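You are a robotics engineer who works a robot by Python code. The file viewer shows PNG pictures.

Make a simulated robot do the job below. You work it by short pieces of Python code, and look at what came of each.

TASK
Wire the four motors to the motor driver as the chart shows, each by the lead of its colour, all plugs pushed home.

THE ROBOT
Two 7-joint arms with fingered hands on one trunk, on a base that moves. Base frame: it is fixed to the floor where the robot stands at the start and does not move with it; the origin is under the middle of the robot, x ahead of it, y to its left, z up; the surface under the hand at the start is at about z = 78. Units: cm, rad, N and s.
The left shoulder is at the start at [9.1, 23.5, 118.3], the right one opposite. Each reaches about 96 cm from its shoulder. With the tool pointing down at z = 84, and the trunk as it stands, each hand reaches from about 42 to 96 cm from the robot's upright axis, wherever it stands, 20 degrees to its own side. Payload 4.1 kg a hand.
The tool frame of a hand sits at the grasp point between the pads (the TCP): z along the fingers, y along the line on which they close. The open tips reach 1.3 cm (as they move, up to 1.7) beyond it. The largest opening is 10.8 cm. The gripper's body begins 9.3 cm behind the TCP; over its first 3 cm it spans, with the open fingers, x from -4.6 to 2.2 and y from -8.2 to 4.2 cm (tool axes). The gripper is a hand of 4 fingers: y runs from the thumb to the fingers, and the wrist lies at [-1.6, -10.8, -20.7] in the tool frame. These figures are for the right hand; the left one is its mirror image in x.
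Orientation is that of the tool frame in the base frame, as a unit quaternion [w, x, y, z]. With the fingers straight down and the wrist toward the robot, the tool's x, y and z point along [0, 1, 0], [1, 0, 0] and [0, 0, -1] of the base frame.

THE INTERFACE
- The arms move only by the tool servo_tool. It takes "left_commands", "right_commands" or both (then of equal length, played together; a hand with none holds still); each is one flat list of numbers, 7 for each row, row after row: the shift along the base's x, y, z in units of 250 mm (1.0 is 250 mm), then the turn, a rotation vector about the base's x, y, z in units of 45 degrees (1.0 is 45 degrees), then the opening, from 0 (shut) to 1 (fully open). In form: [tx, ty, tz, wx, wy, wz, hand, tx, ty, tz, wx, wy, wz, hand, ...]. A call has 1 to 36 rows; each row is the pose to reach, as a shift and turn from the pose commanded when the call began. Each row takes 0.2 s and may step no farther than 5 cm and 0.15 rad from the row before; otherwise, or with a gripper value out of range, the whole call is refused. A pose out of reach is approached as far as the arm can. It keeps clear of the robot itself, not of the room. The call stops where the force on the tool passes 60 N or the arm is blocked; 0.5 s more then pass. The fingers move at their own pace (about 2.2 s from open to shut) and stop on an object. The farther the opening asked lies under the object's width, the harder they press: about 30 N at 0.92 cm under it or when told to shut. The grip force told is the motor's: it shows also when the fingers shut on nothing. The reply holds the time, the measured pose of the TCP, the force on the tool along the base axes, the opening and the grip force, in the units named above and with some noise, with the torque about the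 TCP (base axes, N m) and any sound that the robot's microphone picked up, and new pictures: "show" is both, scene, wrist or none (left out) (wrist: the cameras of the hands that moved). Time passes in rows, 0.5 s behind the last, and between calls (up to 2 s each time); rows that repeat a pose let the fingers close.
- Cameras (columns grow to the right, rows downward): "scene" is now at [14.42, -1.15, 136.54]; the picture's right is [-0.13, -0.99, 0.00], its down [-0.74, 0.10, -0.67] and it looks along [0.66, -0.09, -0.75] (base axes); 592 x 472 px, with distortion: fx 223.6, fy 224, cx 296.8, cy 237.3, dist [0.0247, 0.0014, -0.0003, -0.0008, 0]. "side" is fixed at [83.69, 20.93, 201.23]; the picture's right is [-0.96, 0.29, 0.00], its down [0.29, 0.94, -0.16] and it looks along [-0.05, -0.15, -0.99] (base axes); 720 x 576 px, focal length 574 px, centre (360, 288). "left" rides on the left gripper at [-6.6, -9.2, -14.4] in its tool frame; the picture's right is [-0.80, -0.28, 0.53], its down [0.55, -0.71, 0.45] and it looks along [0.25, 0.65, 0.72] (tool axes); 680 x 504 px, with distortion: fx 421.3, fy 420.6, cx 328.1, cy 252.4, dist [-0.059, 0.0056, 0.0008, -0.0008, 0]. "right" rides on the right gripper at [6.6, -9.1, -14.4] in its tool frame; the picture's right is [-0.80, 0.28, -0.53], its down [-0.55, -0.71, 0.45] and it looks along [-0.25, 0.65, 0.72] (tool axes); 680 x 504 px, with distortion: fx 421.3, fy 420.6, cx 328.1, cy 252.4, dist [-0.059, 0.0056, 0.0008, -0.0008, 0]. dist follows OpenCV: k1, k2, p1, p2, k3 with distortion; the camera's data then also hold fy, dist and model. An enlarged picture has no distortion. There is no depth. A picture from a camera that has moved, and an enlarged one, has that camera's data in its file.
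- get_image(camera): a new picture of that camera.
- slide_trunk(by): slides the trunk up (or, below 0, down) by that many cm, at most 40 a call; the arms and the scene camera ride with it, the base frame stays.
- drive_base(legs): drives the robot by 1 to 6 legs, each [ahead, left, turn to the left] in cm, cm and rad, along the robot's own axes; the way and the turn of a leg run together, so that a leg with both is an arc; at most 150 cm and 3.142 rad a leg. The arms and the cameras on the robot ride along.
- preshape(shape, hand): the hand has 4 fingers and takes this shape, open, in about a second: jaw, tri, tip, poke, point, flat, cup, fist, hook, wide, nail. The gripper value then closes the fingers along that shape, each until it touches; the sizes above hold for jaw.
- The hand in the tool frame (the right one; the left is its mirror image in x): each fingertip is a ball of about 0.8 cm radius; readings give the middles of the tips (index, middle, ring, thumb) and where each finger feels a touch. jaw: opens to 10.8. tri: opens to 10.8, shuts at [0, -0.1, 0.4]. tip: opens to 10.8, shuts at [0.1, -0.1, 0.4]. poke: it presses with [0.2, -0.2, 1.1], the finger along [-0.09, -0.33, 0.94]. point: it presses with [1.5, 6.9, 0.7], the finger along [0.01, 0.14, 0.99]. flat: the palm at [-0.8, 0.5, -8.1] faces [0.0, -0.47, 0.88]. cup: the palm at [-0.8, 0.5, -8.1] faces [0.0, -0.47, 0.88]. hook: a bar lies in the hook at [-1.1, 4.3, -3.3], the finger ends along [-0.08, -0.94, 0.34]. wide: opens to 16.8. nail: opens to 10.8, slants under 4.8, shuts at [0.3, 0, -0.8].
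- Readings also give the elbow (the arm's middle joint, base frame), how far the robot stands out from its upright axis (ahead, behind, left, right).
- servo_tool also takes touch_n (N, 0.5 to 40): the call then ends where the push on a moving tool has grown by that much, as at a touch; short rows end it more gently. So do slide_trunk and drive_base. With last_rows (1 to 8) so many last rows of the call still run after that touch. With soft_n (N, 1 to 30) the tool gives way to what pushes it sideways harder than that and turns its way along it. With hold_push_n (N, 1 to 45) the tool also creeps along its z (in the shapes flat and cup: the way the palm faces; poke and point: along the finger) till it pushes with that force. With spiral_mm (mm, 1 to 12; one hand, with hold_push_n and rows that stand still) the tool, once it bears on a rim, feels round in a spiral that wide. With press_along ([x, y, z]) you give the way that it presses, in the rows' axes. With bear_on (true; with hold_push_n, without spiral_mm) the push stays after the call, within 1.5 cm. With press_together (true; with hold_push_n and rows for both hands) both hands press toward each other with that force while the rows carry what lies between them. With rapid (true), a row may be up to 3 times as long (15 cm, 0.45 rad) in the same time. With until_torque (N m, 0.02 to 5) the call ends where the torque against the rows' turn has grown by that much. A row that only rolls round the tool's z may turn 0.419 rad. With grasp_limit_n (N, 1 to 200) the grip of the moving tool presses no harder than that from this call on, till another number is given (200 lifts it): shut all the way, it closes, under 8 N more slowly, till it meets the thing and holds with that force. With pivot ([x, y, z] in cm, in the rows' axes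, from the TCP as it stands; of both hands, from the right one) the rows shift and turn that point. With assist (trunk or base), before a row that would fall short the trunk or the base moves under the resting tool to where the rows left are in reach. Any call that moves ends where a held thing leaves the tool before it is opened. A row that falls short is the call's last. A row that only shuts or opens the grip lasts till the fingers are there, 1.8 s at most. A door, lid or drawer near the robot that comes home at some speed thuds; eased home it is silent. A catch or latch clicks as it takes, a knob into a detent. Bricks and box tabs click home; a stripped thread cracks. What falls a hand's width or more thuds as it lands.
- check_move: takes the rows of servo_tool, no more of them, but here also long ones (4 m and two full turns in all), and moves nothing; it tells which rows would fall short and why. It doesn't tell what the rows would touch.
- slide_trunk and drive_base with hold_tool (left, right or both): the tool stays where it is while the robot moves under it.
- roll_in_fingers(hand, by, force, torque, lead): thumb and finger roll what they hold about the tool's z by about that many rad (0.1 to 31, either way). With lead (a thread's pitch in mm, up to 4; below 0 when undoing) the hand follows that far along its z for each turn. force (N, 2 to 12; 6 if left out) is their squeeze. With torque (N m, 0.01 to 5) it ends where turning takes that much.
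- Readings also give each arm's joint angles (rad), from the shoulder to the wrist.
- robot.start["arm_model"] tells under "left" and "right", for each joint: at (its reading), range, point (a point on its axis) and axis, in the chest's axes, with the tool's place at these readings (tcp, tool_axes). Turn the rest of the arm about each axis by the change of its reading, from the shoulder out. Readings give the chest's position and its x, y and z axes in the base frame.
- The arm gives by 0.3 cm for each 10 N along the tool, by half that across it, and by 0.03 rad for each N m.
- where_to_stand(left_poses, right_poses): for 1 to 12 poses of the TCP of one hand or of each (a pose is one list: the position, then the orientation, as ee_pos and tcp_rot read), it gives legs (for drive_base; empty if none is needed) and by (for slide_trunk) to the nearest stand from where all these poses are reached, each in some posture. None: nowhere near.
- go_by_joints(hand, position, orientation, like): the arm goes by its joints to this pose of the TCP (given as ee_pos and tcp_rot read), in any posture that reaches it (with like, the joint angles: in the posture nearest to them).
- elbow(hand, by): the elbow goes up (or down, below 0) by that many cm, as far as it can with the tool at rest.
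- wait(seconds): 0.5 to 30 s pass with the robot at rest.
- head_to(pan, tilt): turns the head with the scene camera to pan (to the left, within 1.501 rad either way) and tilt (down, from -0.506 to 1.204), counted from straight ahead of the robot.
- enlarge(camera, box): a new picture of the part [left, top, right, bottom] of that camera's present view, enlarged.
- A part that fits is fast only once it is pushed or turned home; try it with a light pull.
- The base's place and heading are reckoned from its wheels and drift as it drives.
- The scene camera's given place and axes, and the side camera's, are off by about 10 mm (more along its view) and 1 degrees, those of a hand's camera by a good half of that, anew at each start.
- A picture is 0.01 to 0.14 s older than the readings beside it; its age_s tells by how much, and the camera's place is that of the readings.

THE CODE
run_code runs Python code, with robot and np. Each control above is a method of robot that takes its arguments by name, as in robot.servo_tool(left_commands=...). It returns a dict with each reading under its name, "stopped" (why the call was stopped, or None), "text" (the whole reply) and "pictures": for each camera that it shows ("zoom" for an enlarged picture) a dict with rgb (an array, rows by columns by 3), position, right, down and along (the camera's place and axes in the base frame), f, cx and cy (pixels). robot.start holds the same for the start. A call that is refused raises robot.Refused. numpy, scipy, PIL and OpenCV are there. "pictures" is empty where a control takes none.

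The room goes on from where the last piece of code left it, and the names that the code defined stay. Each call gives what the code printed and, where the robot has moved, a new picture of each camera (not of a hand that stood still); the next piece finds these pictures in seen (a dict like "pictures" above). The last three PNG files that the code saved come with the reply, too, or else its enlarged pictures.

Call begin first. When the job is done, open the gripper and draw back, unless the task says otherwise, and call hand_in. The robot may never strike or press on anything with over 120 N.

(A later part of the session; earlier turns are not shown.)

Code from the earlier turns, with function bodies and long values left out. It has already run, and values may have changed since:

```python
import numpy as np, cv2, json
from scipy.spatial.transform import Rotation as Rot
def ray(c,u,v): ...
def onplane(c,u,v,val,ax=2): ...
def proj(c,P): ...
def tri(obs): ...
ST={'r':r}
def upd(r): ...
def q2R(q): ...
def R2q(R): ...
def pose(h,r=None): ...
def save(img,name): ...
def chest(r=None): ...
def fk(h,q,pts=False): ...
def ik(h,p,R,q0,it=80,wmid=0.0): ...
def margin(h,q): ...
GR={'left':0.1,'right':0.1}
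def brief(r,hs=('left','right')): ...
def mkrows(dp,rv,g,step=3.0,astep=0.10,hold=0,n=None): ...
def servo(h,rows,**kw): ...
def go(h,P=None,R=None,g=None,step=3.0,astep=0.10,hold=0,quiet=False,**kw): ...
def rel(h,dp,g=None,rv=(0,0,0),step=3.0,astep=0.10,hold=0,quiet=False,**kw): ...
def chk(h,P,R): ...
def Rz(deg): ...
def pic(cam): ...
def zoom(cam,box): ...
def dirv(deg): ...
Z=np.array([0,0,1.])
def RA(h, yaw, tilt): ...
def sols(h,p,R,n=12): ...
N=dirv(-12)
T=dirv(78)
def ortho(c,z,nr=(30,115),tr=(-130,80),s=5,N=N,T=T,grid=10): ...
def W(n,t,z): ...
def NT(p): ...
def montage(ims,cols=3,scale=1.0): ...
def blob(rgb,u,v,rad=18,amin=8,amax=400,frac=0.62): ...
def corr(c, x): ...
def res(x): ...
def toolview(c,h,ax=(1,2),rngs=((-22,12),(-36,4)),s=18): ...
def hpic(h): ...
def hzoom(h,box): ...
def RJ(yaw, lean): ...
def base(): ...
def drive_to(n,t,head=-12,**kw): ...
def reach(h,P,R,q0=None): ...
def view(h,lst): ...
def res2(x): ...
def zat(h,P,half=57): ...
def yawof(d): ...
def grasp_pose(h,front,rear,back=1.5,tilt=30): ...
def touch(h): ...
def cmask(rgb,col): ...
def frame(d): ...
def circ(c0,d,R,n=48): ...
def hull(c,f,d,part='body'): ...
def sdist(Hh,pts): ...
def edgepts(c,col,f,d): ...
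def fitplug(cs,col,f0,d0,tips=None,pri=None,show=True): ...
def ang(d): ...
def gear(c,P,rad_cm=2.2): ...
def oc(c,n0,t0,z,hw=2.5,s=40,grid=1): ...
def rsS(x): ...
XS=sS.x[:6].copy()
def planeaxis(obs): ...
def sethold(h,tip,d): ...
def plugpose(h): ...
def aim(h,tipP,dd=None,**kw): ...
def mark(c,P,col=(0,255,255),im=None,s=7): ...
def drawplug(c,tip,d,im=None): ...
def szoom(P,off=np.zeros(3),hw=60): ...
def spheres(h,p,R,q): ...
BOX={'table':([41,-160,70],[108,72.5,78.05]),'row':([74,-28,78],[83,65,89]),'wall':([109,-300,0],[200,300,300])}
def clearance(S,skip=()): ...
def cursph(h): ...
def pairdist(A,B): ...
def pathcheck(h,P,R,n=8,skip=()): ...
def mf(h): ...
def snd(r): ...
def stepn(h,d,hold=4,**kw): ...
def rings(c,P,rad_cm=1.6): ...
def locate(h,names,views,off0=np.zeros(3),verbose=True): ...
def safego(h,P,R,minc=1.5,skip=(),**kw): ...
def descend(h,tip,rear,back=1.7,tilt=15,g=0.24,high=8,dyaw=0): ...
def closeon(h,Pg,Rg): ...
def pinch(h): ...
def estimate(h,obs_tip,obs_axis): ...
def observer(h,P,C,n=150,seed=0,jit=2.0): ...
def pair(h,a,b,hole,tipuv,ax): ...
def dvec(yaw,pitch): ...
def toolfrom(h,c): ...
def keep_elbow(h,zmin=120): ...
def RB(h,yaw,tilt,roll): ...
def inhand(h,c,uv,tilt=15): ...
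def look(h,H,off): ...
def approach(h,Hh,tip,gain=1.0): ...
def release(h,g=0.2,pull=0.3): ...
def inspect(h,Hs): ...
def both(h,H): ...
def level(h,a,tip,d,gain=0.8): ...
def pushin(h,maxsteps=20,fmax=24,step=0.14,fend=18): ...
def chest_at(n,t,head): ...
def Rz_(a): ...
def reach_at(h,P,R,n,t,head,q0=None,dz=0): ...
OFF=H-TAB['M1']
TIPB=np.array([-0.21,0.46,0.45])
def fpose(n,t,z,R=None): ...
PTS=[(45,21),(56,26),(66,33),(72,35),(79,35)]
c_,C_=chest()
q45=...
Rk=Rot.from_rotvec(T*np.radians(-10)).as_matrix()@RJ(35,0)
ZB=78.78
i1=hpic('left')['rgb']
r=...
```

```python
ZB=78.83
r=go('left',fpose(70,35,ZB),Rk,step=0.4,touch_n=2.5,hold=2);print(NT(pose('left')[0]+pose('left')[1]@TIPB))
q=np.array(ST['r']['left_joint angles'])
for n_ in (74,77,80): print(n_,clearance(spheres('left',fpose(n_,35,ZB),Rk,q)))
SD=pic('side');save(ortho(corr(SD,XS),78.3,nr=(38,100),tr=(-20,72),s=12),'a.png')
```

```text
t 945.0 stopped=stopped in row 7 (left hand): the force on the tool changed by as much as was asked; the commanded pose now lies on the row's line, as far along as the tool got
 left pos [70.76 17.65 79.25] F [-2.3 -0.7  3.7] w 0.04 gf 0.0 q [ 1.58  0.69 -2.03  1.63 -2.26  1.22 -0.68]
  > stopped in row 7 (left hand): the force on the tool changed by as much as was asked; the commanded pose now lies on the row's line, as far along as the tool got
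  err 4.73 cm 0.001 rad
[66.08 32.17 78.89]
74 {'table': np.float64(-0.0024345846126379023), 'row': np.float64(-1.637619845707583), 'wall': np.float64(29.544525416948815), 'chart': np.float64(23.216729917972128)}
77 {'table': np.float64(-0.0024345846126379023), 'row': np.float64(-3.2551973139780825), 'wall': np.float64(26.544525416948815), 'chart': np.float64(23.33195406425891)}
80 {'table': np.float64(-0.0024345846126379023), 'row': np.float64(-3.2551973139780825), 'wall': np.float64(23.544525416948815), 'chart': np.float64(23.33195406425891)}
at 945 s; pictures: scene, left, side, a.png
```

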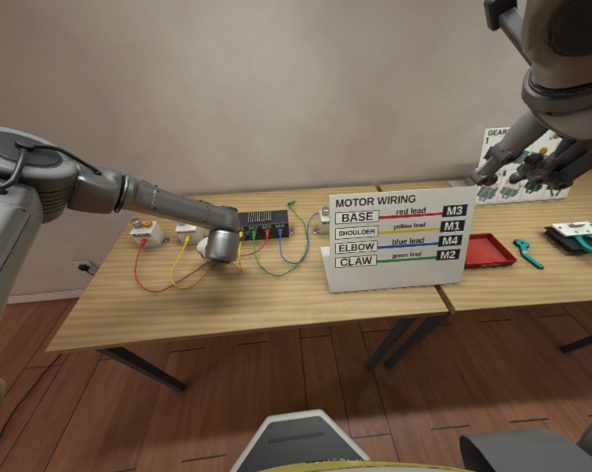

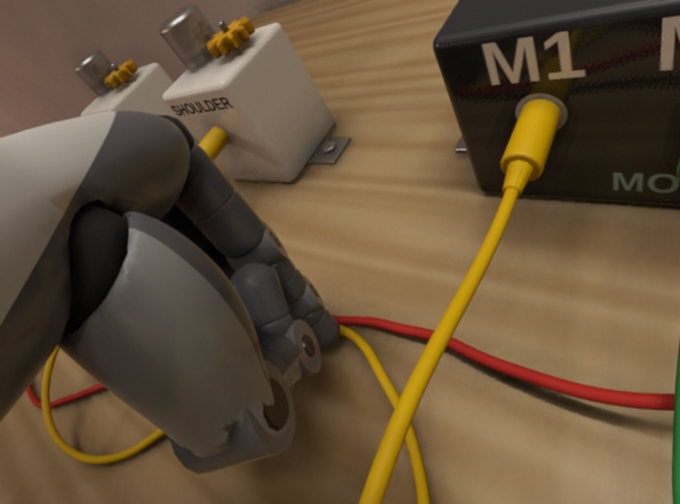

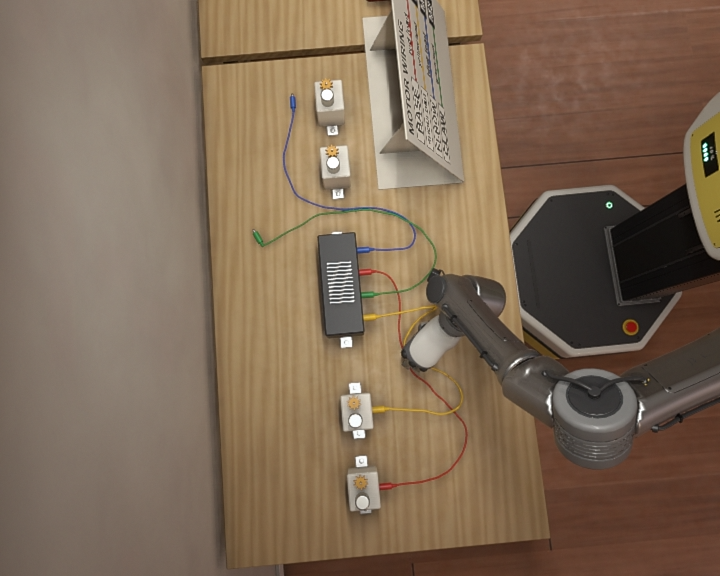

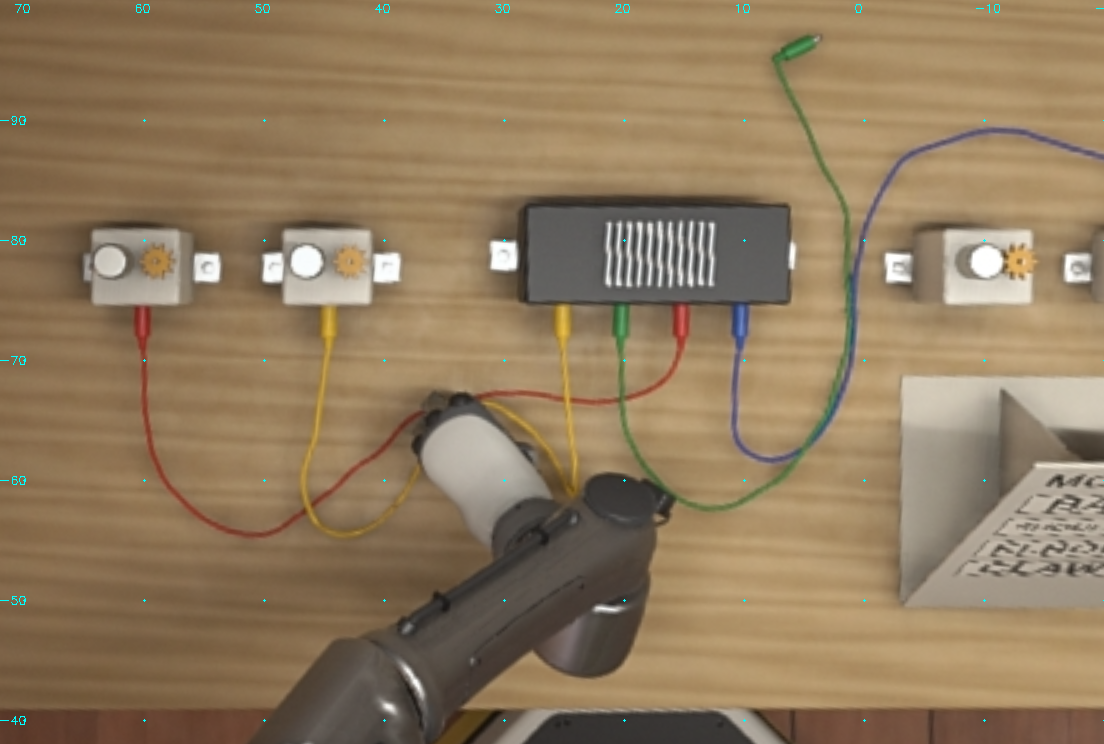

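```python
BOX['row']=([74,40.5,78],[82,65,89]);BOX['row2']=([74,5,78],[83.3,28.9,86])
def ball(h='left'):
    p,R=pose(h);return NT(p+R@TIPB-OFF*np.array([1,1,0]))
r=rel('left',-1.0*N+0.15*Z,step=0.3,hold=2,quiet=True)
Rk=Rot.from_rotvec(T*np.radians(-6)).as_matrix()@RJ(0,0)
r=go('left',fpose(64.5,33.5,79.3),Rk,step=0.5,astep=0.07,hold=2,touch_n=4)
r=go('left',fpose(64.5,33.5,78.3),Rk,step=0.15,touch_n=1.5,quiet=True);print(ball());ZB=ball()[2]+0.03
q=np.array(ST['r']['left_joint angles'])
for n_ in (74,77,80,84): print(n_,clearance(spheres('left',fpose(n_,33.7,ZB),Rk,q)))
```

```text
t 949.1 stopped=None
 left pos [69.75 18.72 79.75] F [-0.5 -0.1  0.6] mean [ 0.01 -0.3  -0.34] w 0.04 gf 0.2 q [ 1.66  0.82 -2.15  1.8  -2.53  0.88 -1.  ]
  err 0.09 cm 0.003 rad
t 950.1 stopped=stopped in row 3 (left hand): the force on the tool changed by as much as was asked; the commanded pose now lies on the row's line, as far along as the tool got
 left pos [69.67 18.79 79.67] F [-0.7 -0.6  0.2] w 0.04 gf 0.1 q [ 1.65  0.82 -2.15  1.79 -2.53  0.88 -1.  ]
  > stopped in row 3 (left hand): the force on the tool changed by as much as was asked; the commanded pose now lies on the row's line, as far along as the tool got
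  err 0.98 cm 0.003 rad
[64.45 33.49 79.27]
74 {'table': np.float64(0.5416545436812812), 'row': np.float64(1.4006858975528669), 'wall': np.float64(28.132155844374594), 'chart': np.float64(24.92380356012174)}
77 {'table': np.float64(0.5416545436812812), 'row': np.float64(1.259129906770963), 'wall': np.float64(25.13215584437458), 'chart': np.float64(24.924506183775357)}
80 {'table': np.float64(0.5416545436812812), 'row': np.float64(1.2591299067709558), 'wall': np.float64(22.13215584437458), 'chart': np.float64(25.107571188897705)}
84 {'table': np.float64(0.5416545436812812), 'row': np.float64(1.2591299067709558), 'wall': np.float64(18.132155844374594), 'chart': np.float64(25.8428276950616)}
at 950 s; pictures: scene, left, side
```

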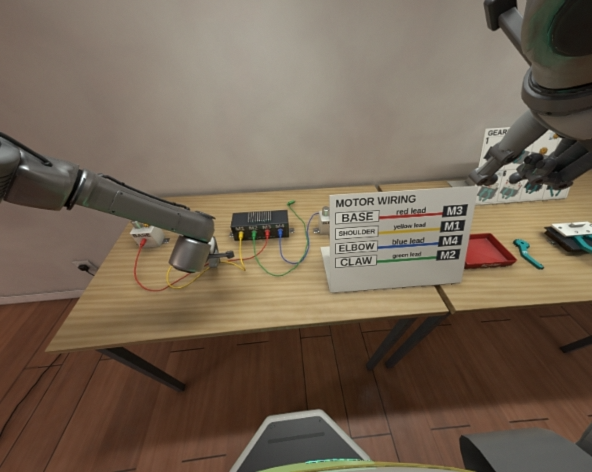

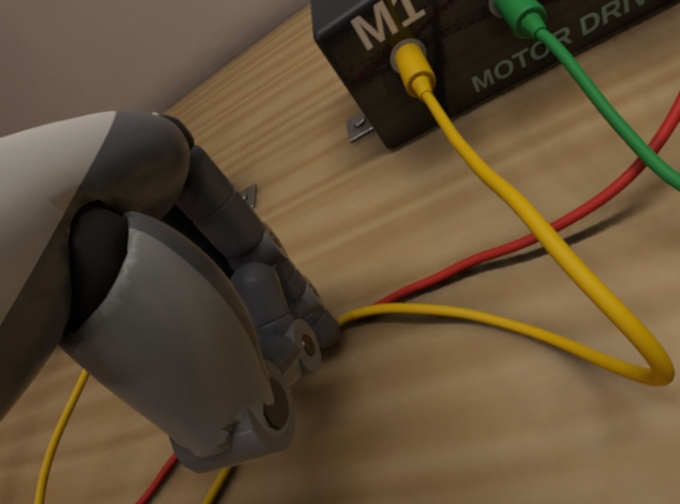

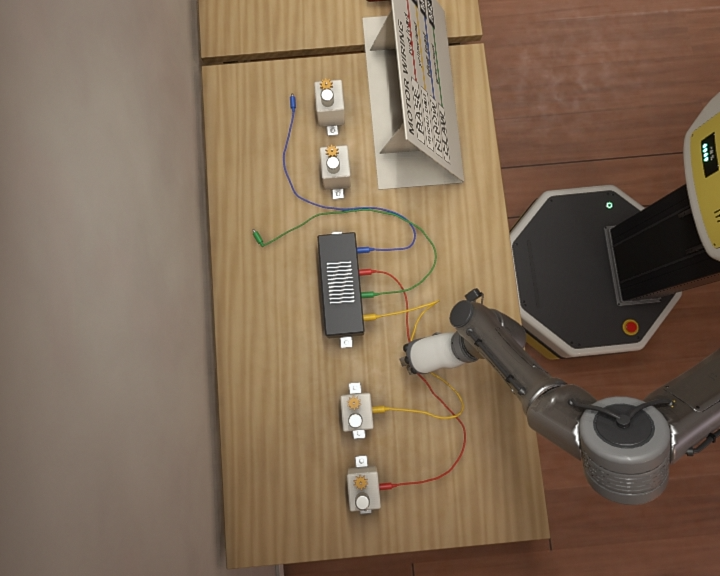

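```python
r=go('left',fpose(61.5,33.5,79.5),Rk,step=0.5,hold=1,touch_n=4,quiet=True)
r=go('left',fpose(61.5,33.5,78.3),Rk,step=0.15,touch_n=2.2,quiet=True);print(ball());ZB=ball()[2]+0.05
ims=[]
if ZB<78.95:
  for n_ in (68,72,76):
    r=go('left',fpose(n_,33.7,ZB),Rk,step=0.4,touch_n=3.5,hold=2,quiet=True);print(ball(),mf('left'))
    ims.append(hpic('left')['rgb'])
    if r['stopped']: break
SD=pic('side');save(ortho(corr(SD,XS),78.3,nr=(38,100),tr=(-20,72),s=12),'a.png')
```

```text
t 953.7 stopped=stopped in row 7 (left hand): the force on the tool changed by as much as was asked; the commanded pose now lies on the row's line, as far along as the tool got
 left pos [66.9  19.25 79.2 ] F [-0.2  0.2  0. ] w 0.04 gf 0.0 q [ 1.63  0.84 -2.14  1.89 -2.6   0.97 -0.94]
  > stopped in row 7 (left hand): the force on the tool changed by as much as was asked; the commanded pose now lies on the row's line, as far along as the tool got
  err 0.54 cm 0.007 rad
[61.65 33.37 78.81]
[68.1  33.91 78.82] [ 0.24 -0.03  0.39]
[71.66 33.56 78.85] [ 0.11 -0.29 -0.63]
[76.35 33.79 78.92] [ 0.65  0.13 -0.24]
at 963 s; pictures: scene, left, side, a.png
```

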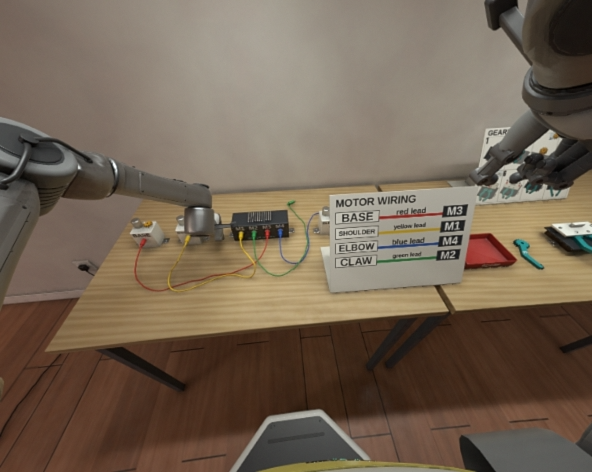

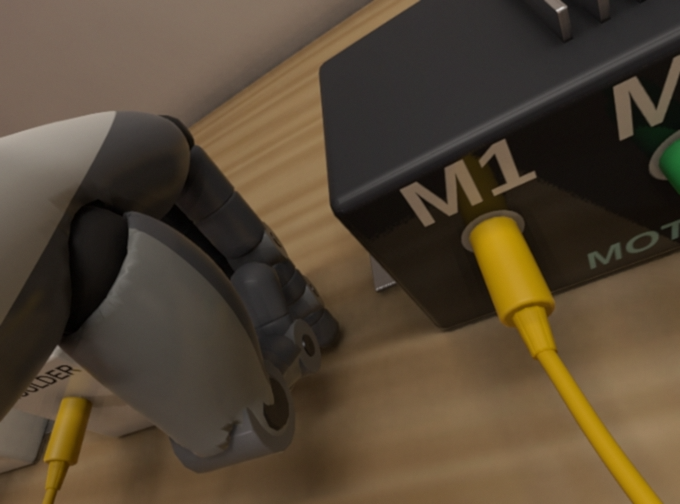

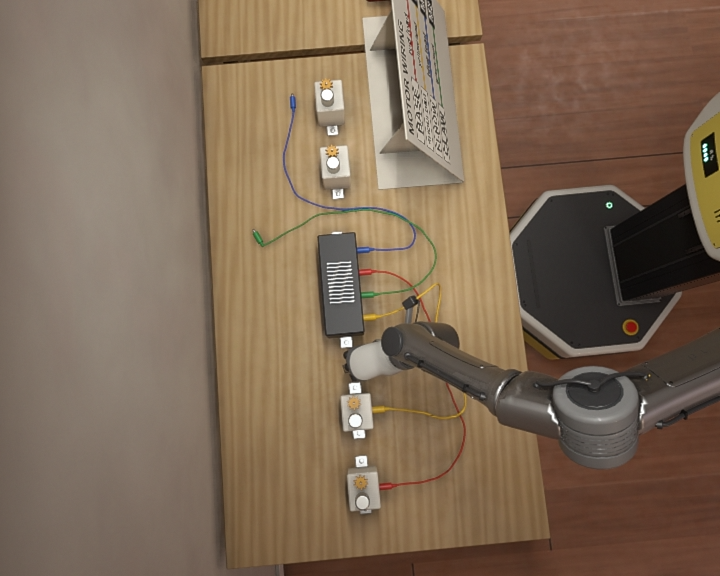

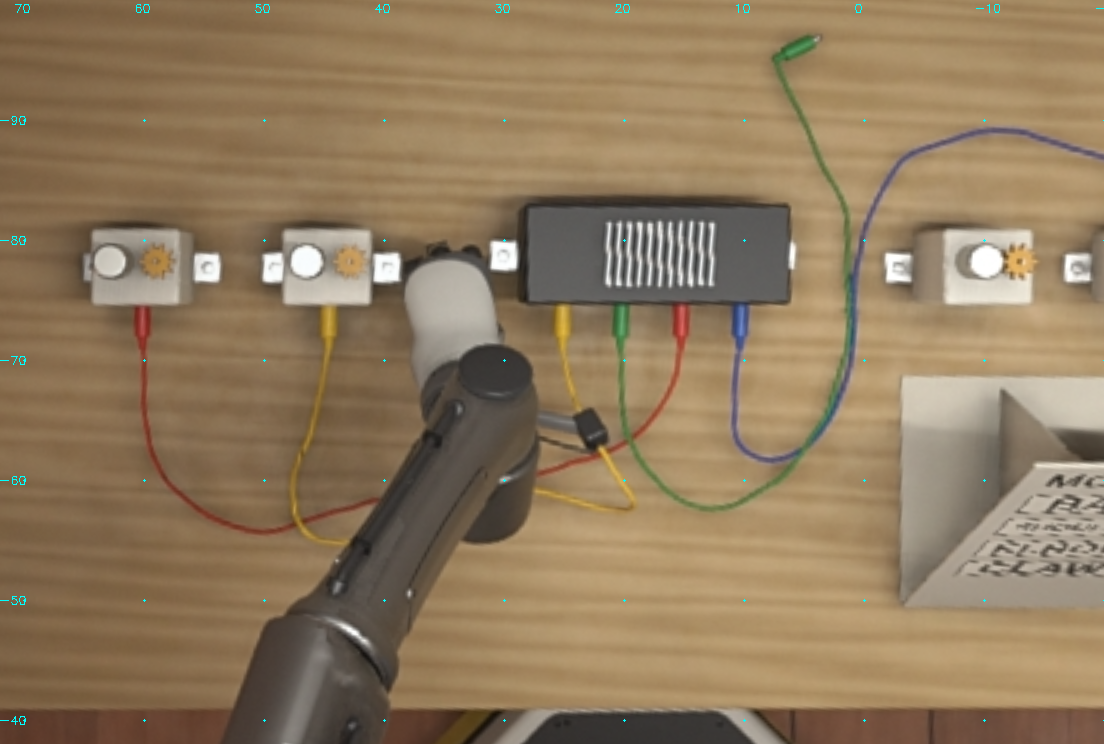

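```python
r=rel('left',13*Z-1*N,step=1.0,touch_n=4,quiet=True)
r=safego('left',W(58,34,108),None,step=2.5,quiet=True)
r=upd(robot.preshape(shape='jaw',hand='left'));GR['left']=1.0
r=rel('left',[0,0,0],g=0.5,hold=3,quiet=True)
Rc=RJ(-12,30);U=0.5*N+0.866*Z
for st in [(0,-41,-12),(0,-41,0),(0,-35,-12),(0,-30,-12),(0,-50,-12),(-5,-41,-12),(-5,-35,-12),(-5,-30,-20),(5,-41,-12)]:
    print(st)
    for P in (W(62.5,-24.5,100.5),W(62.5,-24.5,100.5)+10*U,W(56,-24.5,109)):
        print('   ',reach_at('left',P,Rc,*st))
SD=pic('side');save(ortho(corr(SD,XS),78.3,nr=(38,100),tr=(-60,72),s=10),'a.png')
```

```text
(0, -41, -12)
    e 0.000 q [ 1.59  0.94 -1.51  1.38 -1.43  1.35 -2.39] m 0.61 elbow [ 41.52   1.67 127.96]
    e 0.000 q [ 1.71  0.86 -1.5   1.1  -1.34  1.49 -2.57] m 0.44 elbow [ 42.64  -2.05 131.25]
    e 0.000 q [ 1.72  1.07 -1.47  1.6  -1.35  1.46 -2.27] m 0.55 elbow [ 38.14   4.46 133.05]
(0, -41, 0)
    e 0.000 q [ 1.66  0.62 -1.52  1.14 -1.4   1.36 -2.51] m 0.49 elbow [ 38.67  -1.09 127.26]
    e 0.000 q [ 1.77  0.51 -1.49  0.79 -1.32  1.51 -2.72] m 0.28 elbow [ 39.84  -6.19 130.33]
    e 0.000 q [ 1.78  0.77 -1.49  1.4  -1.33  1.44 -2.38] m 0.56 elbow [ 35.37   2.33 133.14]
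(0, -35, -12)
    e 0.000 q [ 1.63  0.82 -1.53  1.34 -1.42  1.35 -2.31] m 0.66 elbow [ 43.64   3.36 128.28]
    e 0.000 q [ 1.74  0.75 -1.51  1.06 -1.33  1.49 -2.49] m 0.51 elbow [ 44.2   -0.24 131.51]
    e 0.000 q [ 1.76  0.94 -1.5   1.57 -1.34  1.45 -2.18] m 0.56 elbow [ 40.74   6.05 133.74]
(0, -30, -12)
    e 0.000 q [ 1.67  0.71 -1.55  1.29 -1.41  1.35 -2.25] m 0.66 elbow [ 45.07   4.37 128.41]
    e 0.000 q [ 1.77  0.65 -1.52  1.   -1.32  1.49 -2.45] m 0.52 elbow [ 45.22   0.81 131.56]
    e 0.000 q [ 1.8   0.83 -1.51  1.51 -1.32  1.44 -2.12] m 0.57 elbow [ 42.52   6.96 134.2 ]
(0, -50, -12)
    e 0.000 q [ 1.52  1.1  -1.47  1.39 -1.44  1.36 -2.55] m 0.45 elbow [ 37.89  -2.01 127.3 ]
    e 0.000 q [ 1.65  1.01 -1.47  1.11 -1.36  1.5  -2.71] m 0.29 elbow [ 39.98  -5.94 130.62]
    e 0.000 q [ 1.64  1.25 -1.43  1.61 -1.37  1.48 -2.45] m 0.53 elbow [ 33.72   0.81 131.89]
(-5, -41, -12)
    e 0.000 q [ 1.59  0.84 -1.51  1.15 -1.41  1.37 -2.53] m 0.47 elbow [ 38.35  -1.4  126.88]
    e 0.000 q [ 1.7   0.73 -1.5   0.81 -1.34  1.52 -2.73] m 0.27 elbow [ 39.68  -6.52 130.01]
    e 0.000 q [ 1.71  0.99 -1.49  1.4  -1.35  1.47 -2.39] m 0.54 elbow [ 35.06   2.06 132.36]
(-5, -35, -12)
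    e 0.000 q [ 1.62  0.73 -1.52  1.11 -1.4   1.37 -2.45] m 0.55 elbow [ 40.     0.37 127.05]
    e 0.000 q [ 1.73  0.62 -1.51  0.75 -1.33  1.52 -2.67] m 0.33 elbow [ 40.73  -4.8  130.05]
    e 0.000 q [ 1.75  0.87 -1.51  1.37 -1.34  1.46 -2.31] m 0.55 elbow [ 37.2    3.79 132.87]
(-5, -30, -20)
    e 0.000 q [ 1.61  0.85 -1.53  1.22 -1.42  1.37 -2.32] m 0.64 elbow [ 43.3    3.2  127.65]
    e 0.000 q [ 1.72  0.77 -1.52  0.91 -1.34  1.51 -2.52] m 0.48 elbow [ 43.65  -0.89 130.77]
    e 0.000 q [ 1.74  0.97 -1.51  1.46 -1.35  1.46 -2.18] m 0.54 elbow [ 40.79   6.1  133.21]
(5, -41, -12)
    e 0.000 q [ 1.6   1.02 -1.51  1.59 -1.45  1.34 -2.26] m 0.67 elbow [ 44.77   4.08 128.82]
    e 0.000 q [ 1.71  0.96 -1.49  1.34 -1.35  1.47 -2.43] m 0.53 elbow [ 45.63   1.21 132.2 ]
    e 0.000 q [ 1.72  1.14 -1.46  1.78 -1.35  1.46 -2.16] m 0.55 elbow [ 41.35   6.39 133.58]
at 975 s; pictures: scene, left, side, a.png
```

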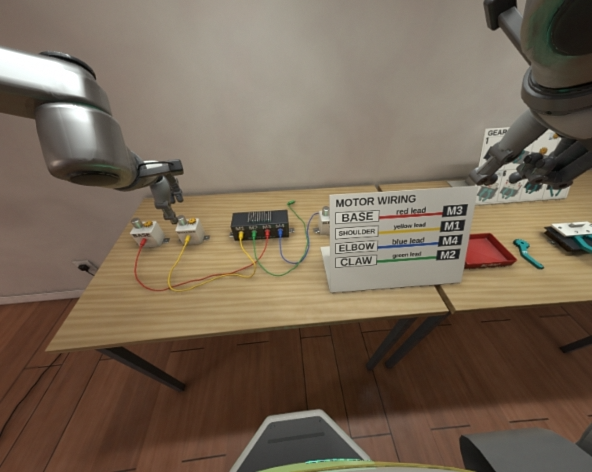

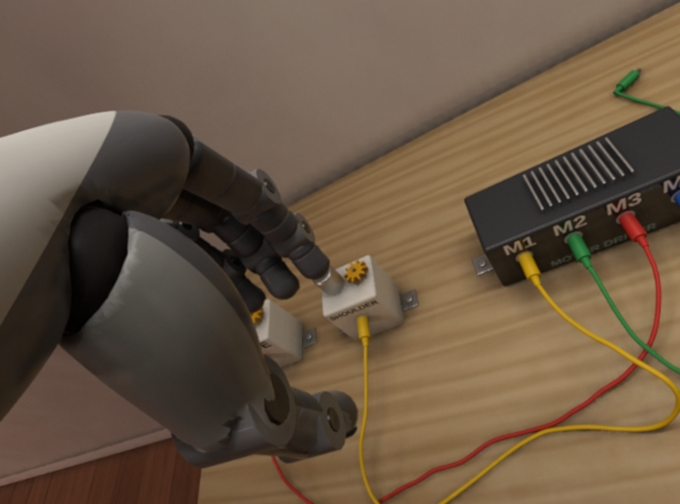

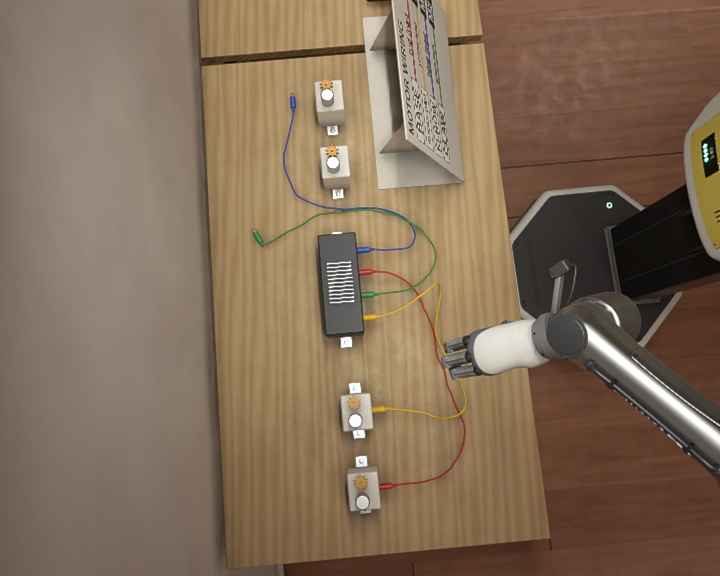

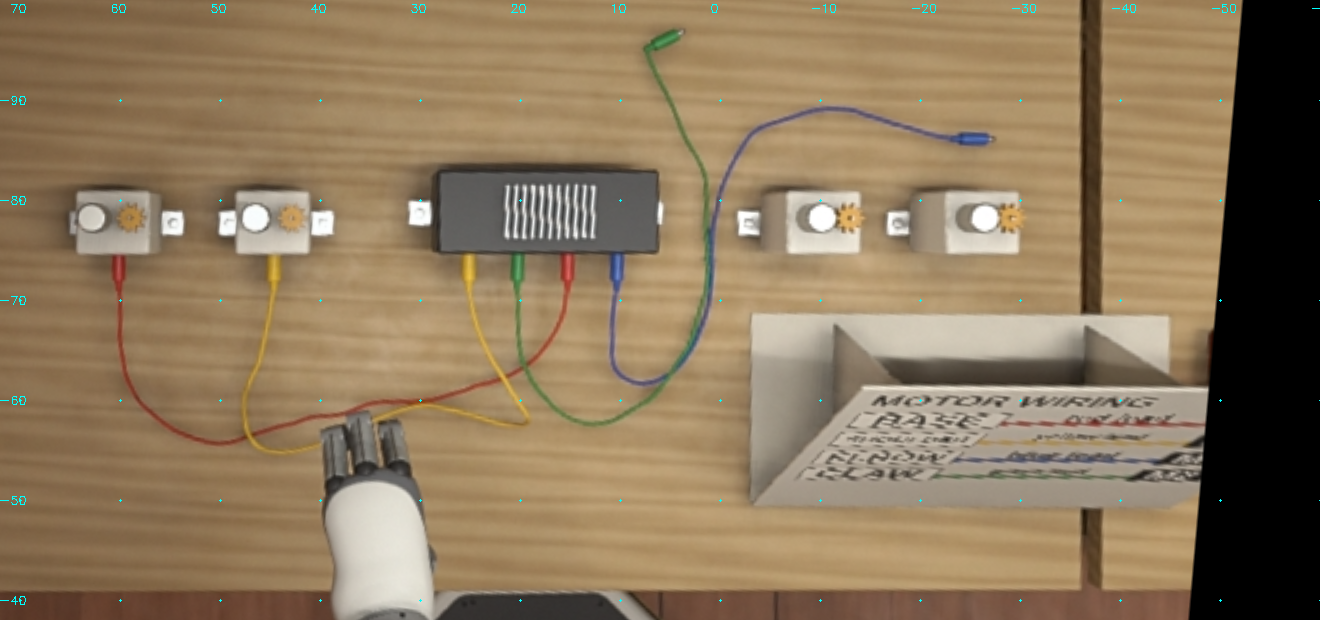

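```python
r=safego('left',W(67,22,113),Rc,step=2.5)
keep_elbow('left',130)
r=drive_to(2,-36,-12)
print(NT(pose('left')[0]),NT(pose('right')[0]))
upd(robot.wait(seconds=1))
c=hpic('left');sc_=pic('scene')
SD=pic('side')
```

```text
t 976.8 stopped=None
 left pos [ 69.88   7.58 113.04] F [-0.3  0.  -0.7] w 5.33 gf 0.1 q [ 2.01  0.8  -1.95  1.15 -0.98  1.32 -2.57]
  err 0.23 cm 0.008 rad
elbow [ 41.64  44.35 139.92] [ 2.01  0.8  -1.95  1.15 -0.98  1.32 -2.57]
base [  2.65 -35.41   0.  ] -10.943493886998723 None
[ 68.57 -23.53 113.13] [ 42.37 -67.67 122.03]
at 981 s; pictures: scene, right, left, side
```

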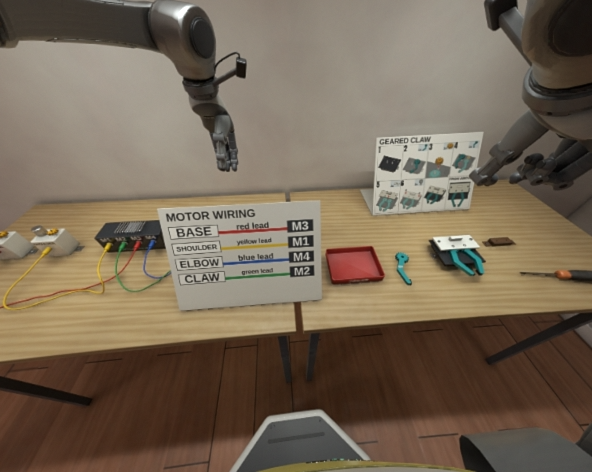

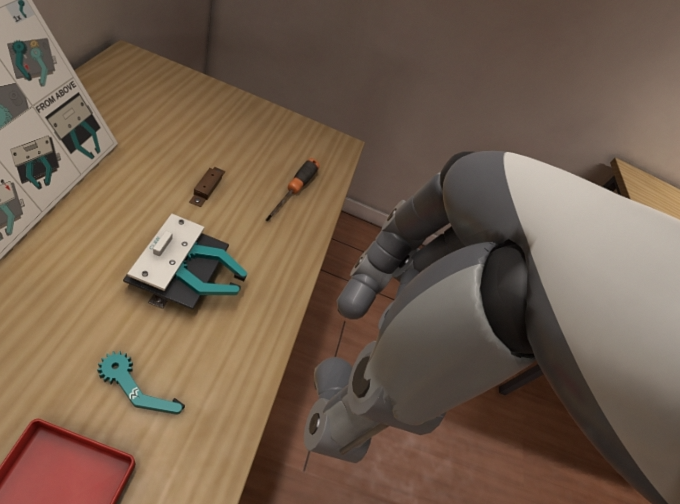

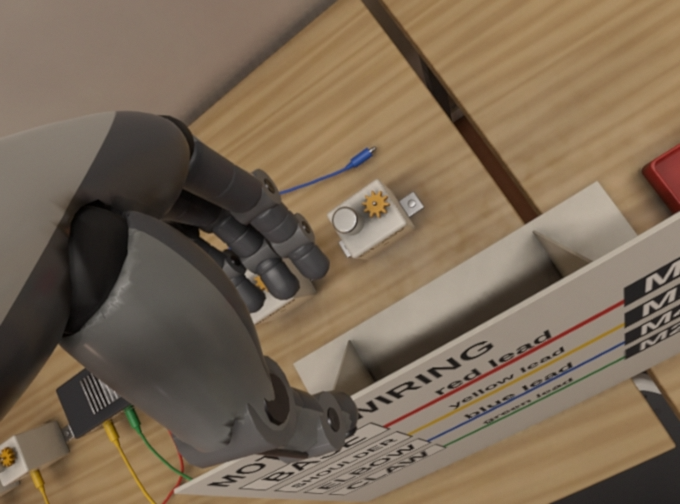

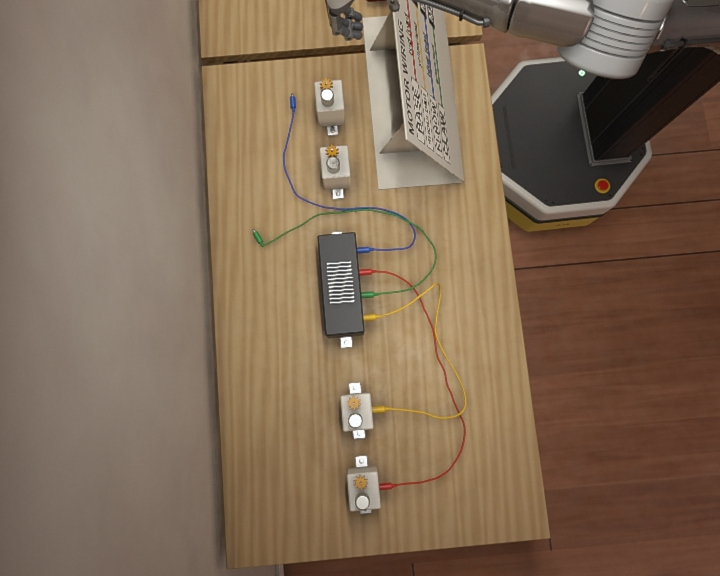

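```python
for nm,uv,z in [('top left',(175,490),104.6),('top mid',(400,372),104.6),('top right',(678,217),104.6),('back left',(295,363),78.3),('back right',(597,182),78.3),('CLAW shaft',(344,219),89)]:
    print(nm,NT(onplane(c,*uv,z)))
for nm,uv,z in [('top left',(158,207),104.6),('top right',(319,200),104.6),('front left',(180,310),78.0),('front right',(320,299),78.0)]:
    print('scene',nm,NT(onplane(sc_,*uv,z)))
print(NT(tri([(c,175,490),(sc_,158,207)])[0]))
cs_=corr(SD,XS);print('side',NT(onplane(cs_,379,188,78.3)),NT(onplane(cs_,463,182,78.3)),NT(onplane(cs_,408,141,104.6)),NT(onplane(cs_,327,95,89)))
for uv,z in [((382,243),78.3),((401,439),78.3),((411,207),104.6),((438,453),104.6)]: print('orig',NT(onplane(cs_,*uv,z)))
```

```text
top left [ 64.74  -4.45 104.6 ]
top mid [ 64.44 -23.37 104.6 ]
top right [ 64.17 -40.05 104.6 ]
back left [68.67 -4.64 78.3 ]
back right [ 68.11 -46.28  78.3 ]
CLAW shaft [ 78.11 -22.43  89.  ]
scene top left [ 63.03  -6.4  104.6 ]
scene top right [ 62.6  -45.88 104.6 ]
scene front left [49.59 -5.49 78.  ]
scene front right [ 49.41 -46.04  78.  ]
[ 64.67  -4.86 103.95]
side [68.46 -3.27 78.3 ] [49.68 -3.   78.3 ] [ 64.34  -2.64 104.6 ] [ 78.07 -20.71  89.  ]
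orig [68.99  9.26 78.3 ]
orig [69.06 51.15 78.3 ]
orig [ 65.06   9.44 104.6 ]
orig [ 64.97  51.03 104.6 ]
at 981 s; pictures: none, as the robot has not moved
```

```python
Gc=W(61.95,-25.4,100.3)
r=go('left',Gc+10*U,Rc,step=1.5,hold=1,touch_n=4,quiet=True)
r=go('left',Gc,Rc,step=0.8,hold=2,touch_n=3)
save(hpic('left')['rgb'],'a.png')
if not r['stopped']:
    r=rel('left',[0,0,0],g=0.12,hold=3,grasp_limit_n=30)
```

```text
t 988.0 stopped=None
 left pos [ 55.36 -37.61 100.34] F [ 0.5 -0.2 -0.8] mean [-0.16  0.01 -0.36] w 5.33 gf 0.1 q [ 1.92  0.82 -2.    1.49 -1.13  1.05 -2.29]
  err 0.13 cm 0.004 rad
t 990.0 stopped=None
 left pos [ 55.38 -37.62 100.35] F [-0.3 -0.5  0.5] mean [ 0.09 -0.08 -0.01] w 1.16 gf 0.0 q [ 1.92  0.82 -2.    1.49 -1.13  1.05 -2.29]
at 990 s; pictures: scene, left, side, a.png
```

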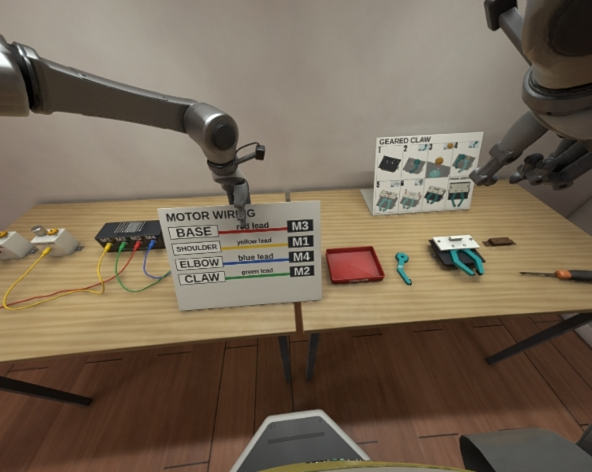

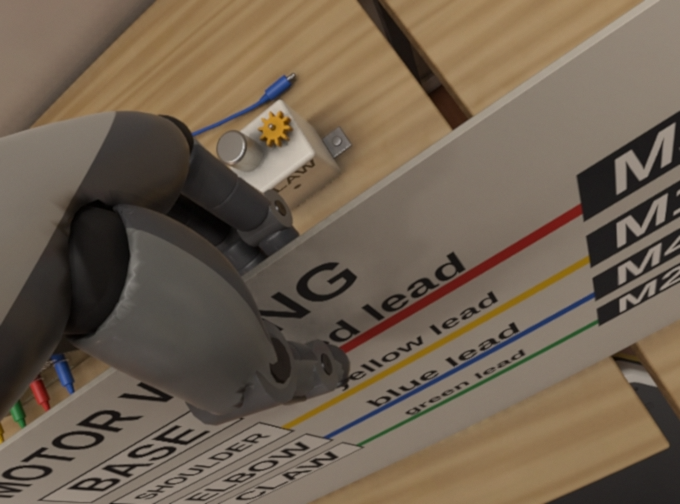

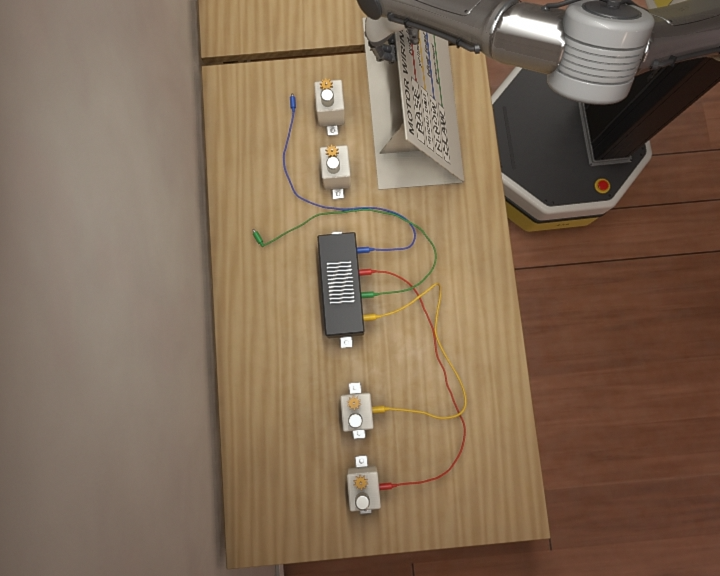

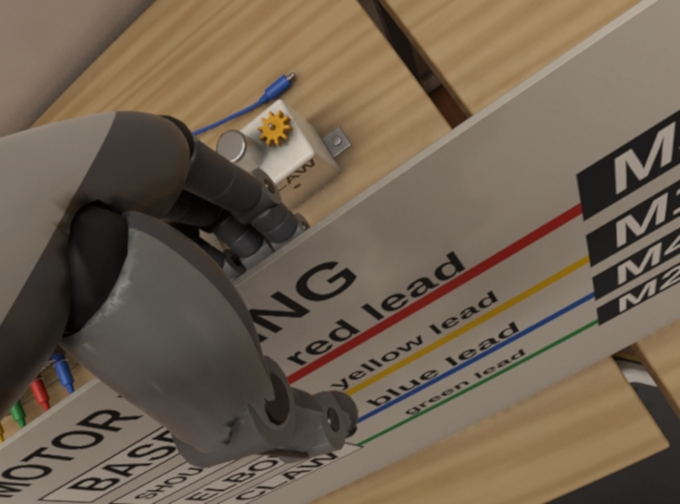

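```python
r=rel('left',[0,0,0],g=0.0,hold=6,grasp_limit_n=200)
r=rel('left',3*Z-1.5*N,step=0.4,hold=4)
r=rel('left',6*Z-5*N,step=0.8,hold=4)
```

```text
t 992.7 stopped=None
 left pos [ 55.38 -37.59 100.3 ] F [-0.5 -0.3  0.2] mean [0.19 0.28 0.05] w 0.00 gf 30.3 q [ 1.92  0.82 -1.99  1.5  -1.13  1.05 -2.3 ]
  > left_touch: [[-0.85, 0.11, 0.43], [1.24, 0.09, 0.38], [2.7, 0.05, -0.02], [-0.16, -0.08, 0.3]]
t 995.8 stopped=None
 left pos [ 53.86 -37.46 103.32] F [ 0.1  0.1 -2.8] mean [-0.03  0.22 -2.72] w 0.00 gf 29.6 q [ 1.98  0.85 -1.99  1.54 -1.11  1.08 -2.28]
  > left_touch: [[-0.83, 0.27, 0.44], [0.77, 0.07, 0.37], [2.7, -0.1, 0.08], [-0.11, -0.12, 0.32]]
t 999.1 stopped=None
 left pos [ 49.03 -36.28 109.31] F [-0.1  0.7 -1.7] mean [ 0.29  0.12 -2.63] w 0.00 gf 29.7 q [ 2.1   0.95 -1.97  1.7  -1.08  1.15 -2.21]
  > left_touch: [[-1.03, 0.3, 0.55], [1.2, 0.01, 0.4], [2.69, -0.13, -0.05], [-0.07, -0.12, 0.22]]
at 999 s; pictures: scene, left, side
```

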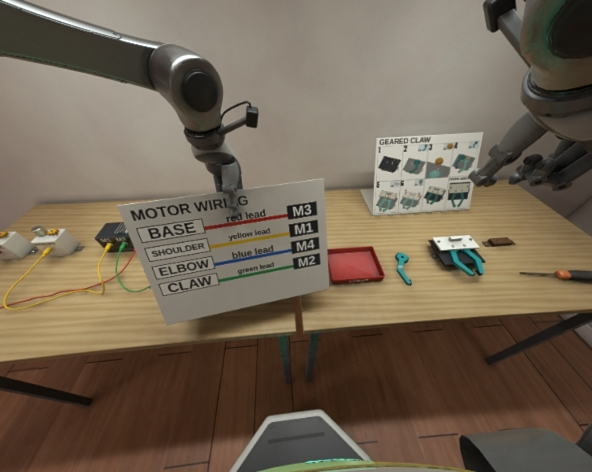

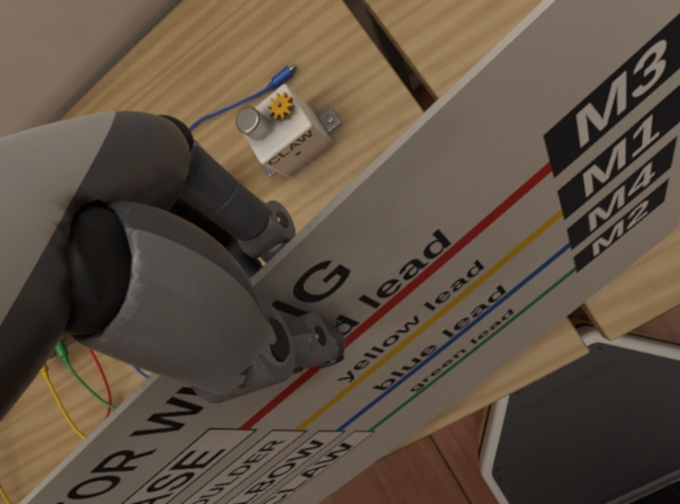

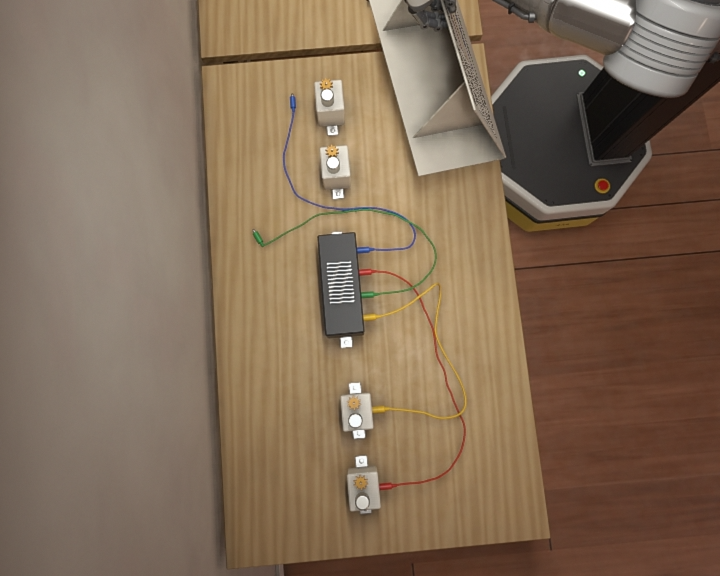

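```python
sc_=pic('scene');SD=pic('side');cs_=corr(SD,XS);cs_['position']=cs_['position']+W(0,-1.4,0)
z1=zoom('scene',[100,160,340,340]);z2=corr(zoom('side',[370,40,570,200]),XS);z2['position']=z2['position']+W(0,-1.4,0)
save(montage([z1['rgb'],z2['rgb']],2),'a.png');print(z1['rgb'].shape,z2['rgb'].shape)
print('FL',NT(tri([(sc_,167,325),(cs_,504,158)])[0]),'TL',NT(tri([(sc_,118,205),(cs_,470,96)])[0]))
```

```text
(476, 592, 3) (576, 720, 3)
FL [42.06 -6.81 85.04] TL [ 53.93  -6.65 112.99]
at 999 s; pictures: a.png
```

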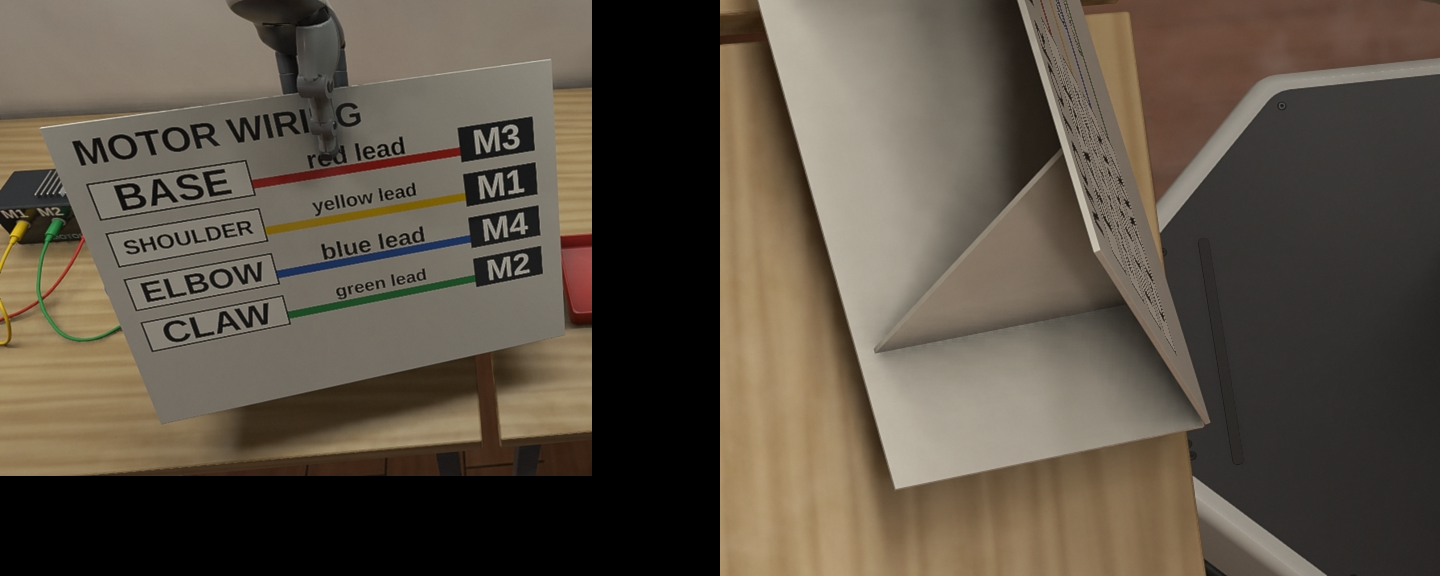

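```python
r=rel('left',3*Z,rv=[0,0,np.radians(-9)],step=0.5,astep=0.025,hold=3)
r=drive_to(2,20,-11,touch_n=6)
r=upd(robot.wait(seconds=2));brief(r,('left',))
```

```text
t 1002.4 stopped=None
 left pos [ 48.99 -36.37 112.31] F [ 0.4 -1.4 -2.8] mean [-0.04  0.2  -2.83] w 0.00 gf 30.5 q [ 2.1   0.96 -1.91  1.66 -1.06  1.22 -2.39]
  > left_touch: [[-0.92, 0.33, 0.45], [0.84, 0.06, 0.51], [2.61, -0.16, -0.12], [-0.15, -0.08, 0.23]]
base [ 2.04 19.31  0.  ] -11.459155902616466 None
t 1016.4 stopped=None
 left pos [ 60.18  16.96 112.32] F [ 0.6  0.3 -3.7] mean [-0.05 -0.21 -2.57] w 0.00 gf 30.5 q [ 2.1   0.96 -1.91  1.66 -1.06  1.22 -2.39]
  > left_touch: [[-1.1, 0.31, 0.4], [0.86, 0.15, 0.47], [2.67, -0.23, -0.12], [-0.11, -0.08, 0.21]]
at 1016 s; pictures: scene, right, left, side
```

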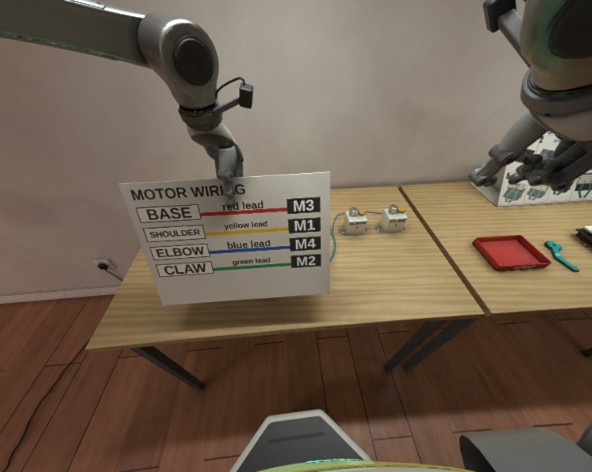

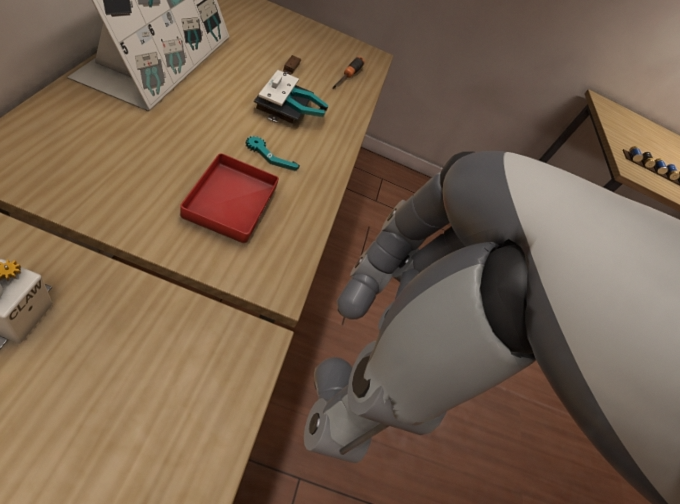

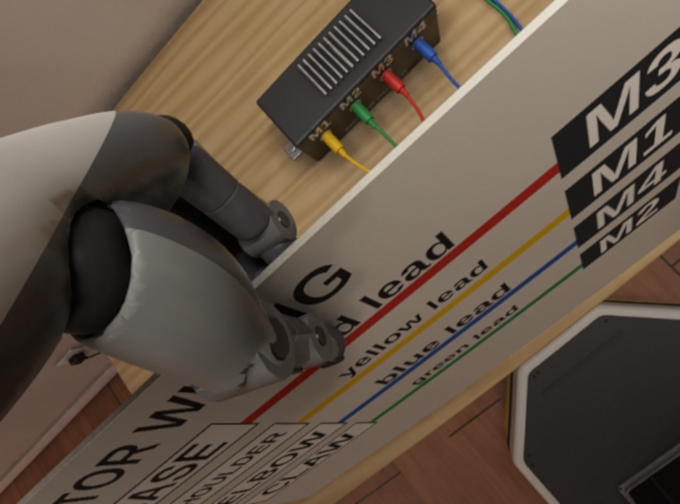

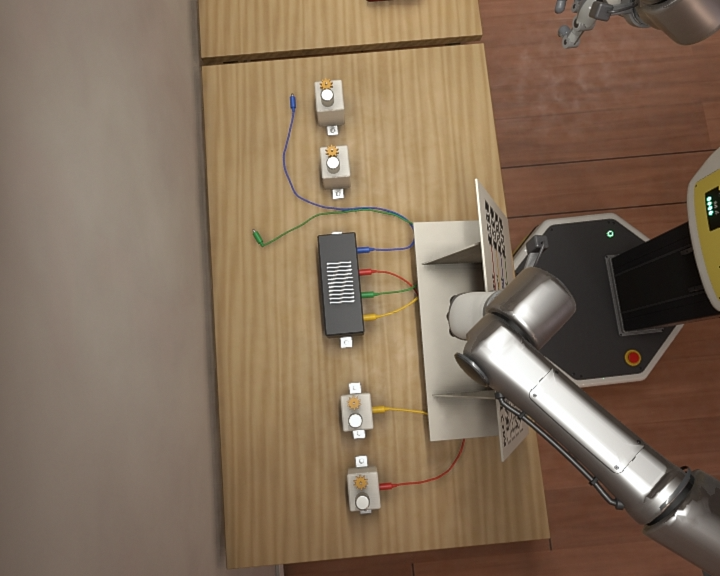

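```python
cs_=corr(pic('side'),XS)
def edge(u1,u2,w):
    from scipy.optimize import brentq
    f=lambda z: np.linalg.norm(onplane(cs_,*u1,z)-onplane(cs_,*u2,z))-w
    z=brentq(f,70,130);return NT(onplane(cs_,*u1,z)),NT(onplane(cs_,*u2,z))
print('top',edge((476,180),(503,459),41.6));print('back',edge((413,222),(431,441),41.9))
print(NT(pose('left')[0]))
```

```text
top (array([ 56.09,   9.5 , 116.34]), array([ 57.27,  51.08, 116.34]))
back (array([63.38,  8.68, 91.56]), array([64.41, 50.56, 91.56]))
[ 55.34  29.1  112.32]
at 1016 s; pictures: none, as the robot has not moved
```

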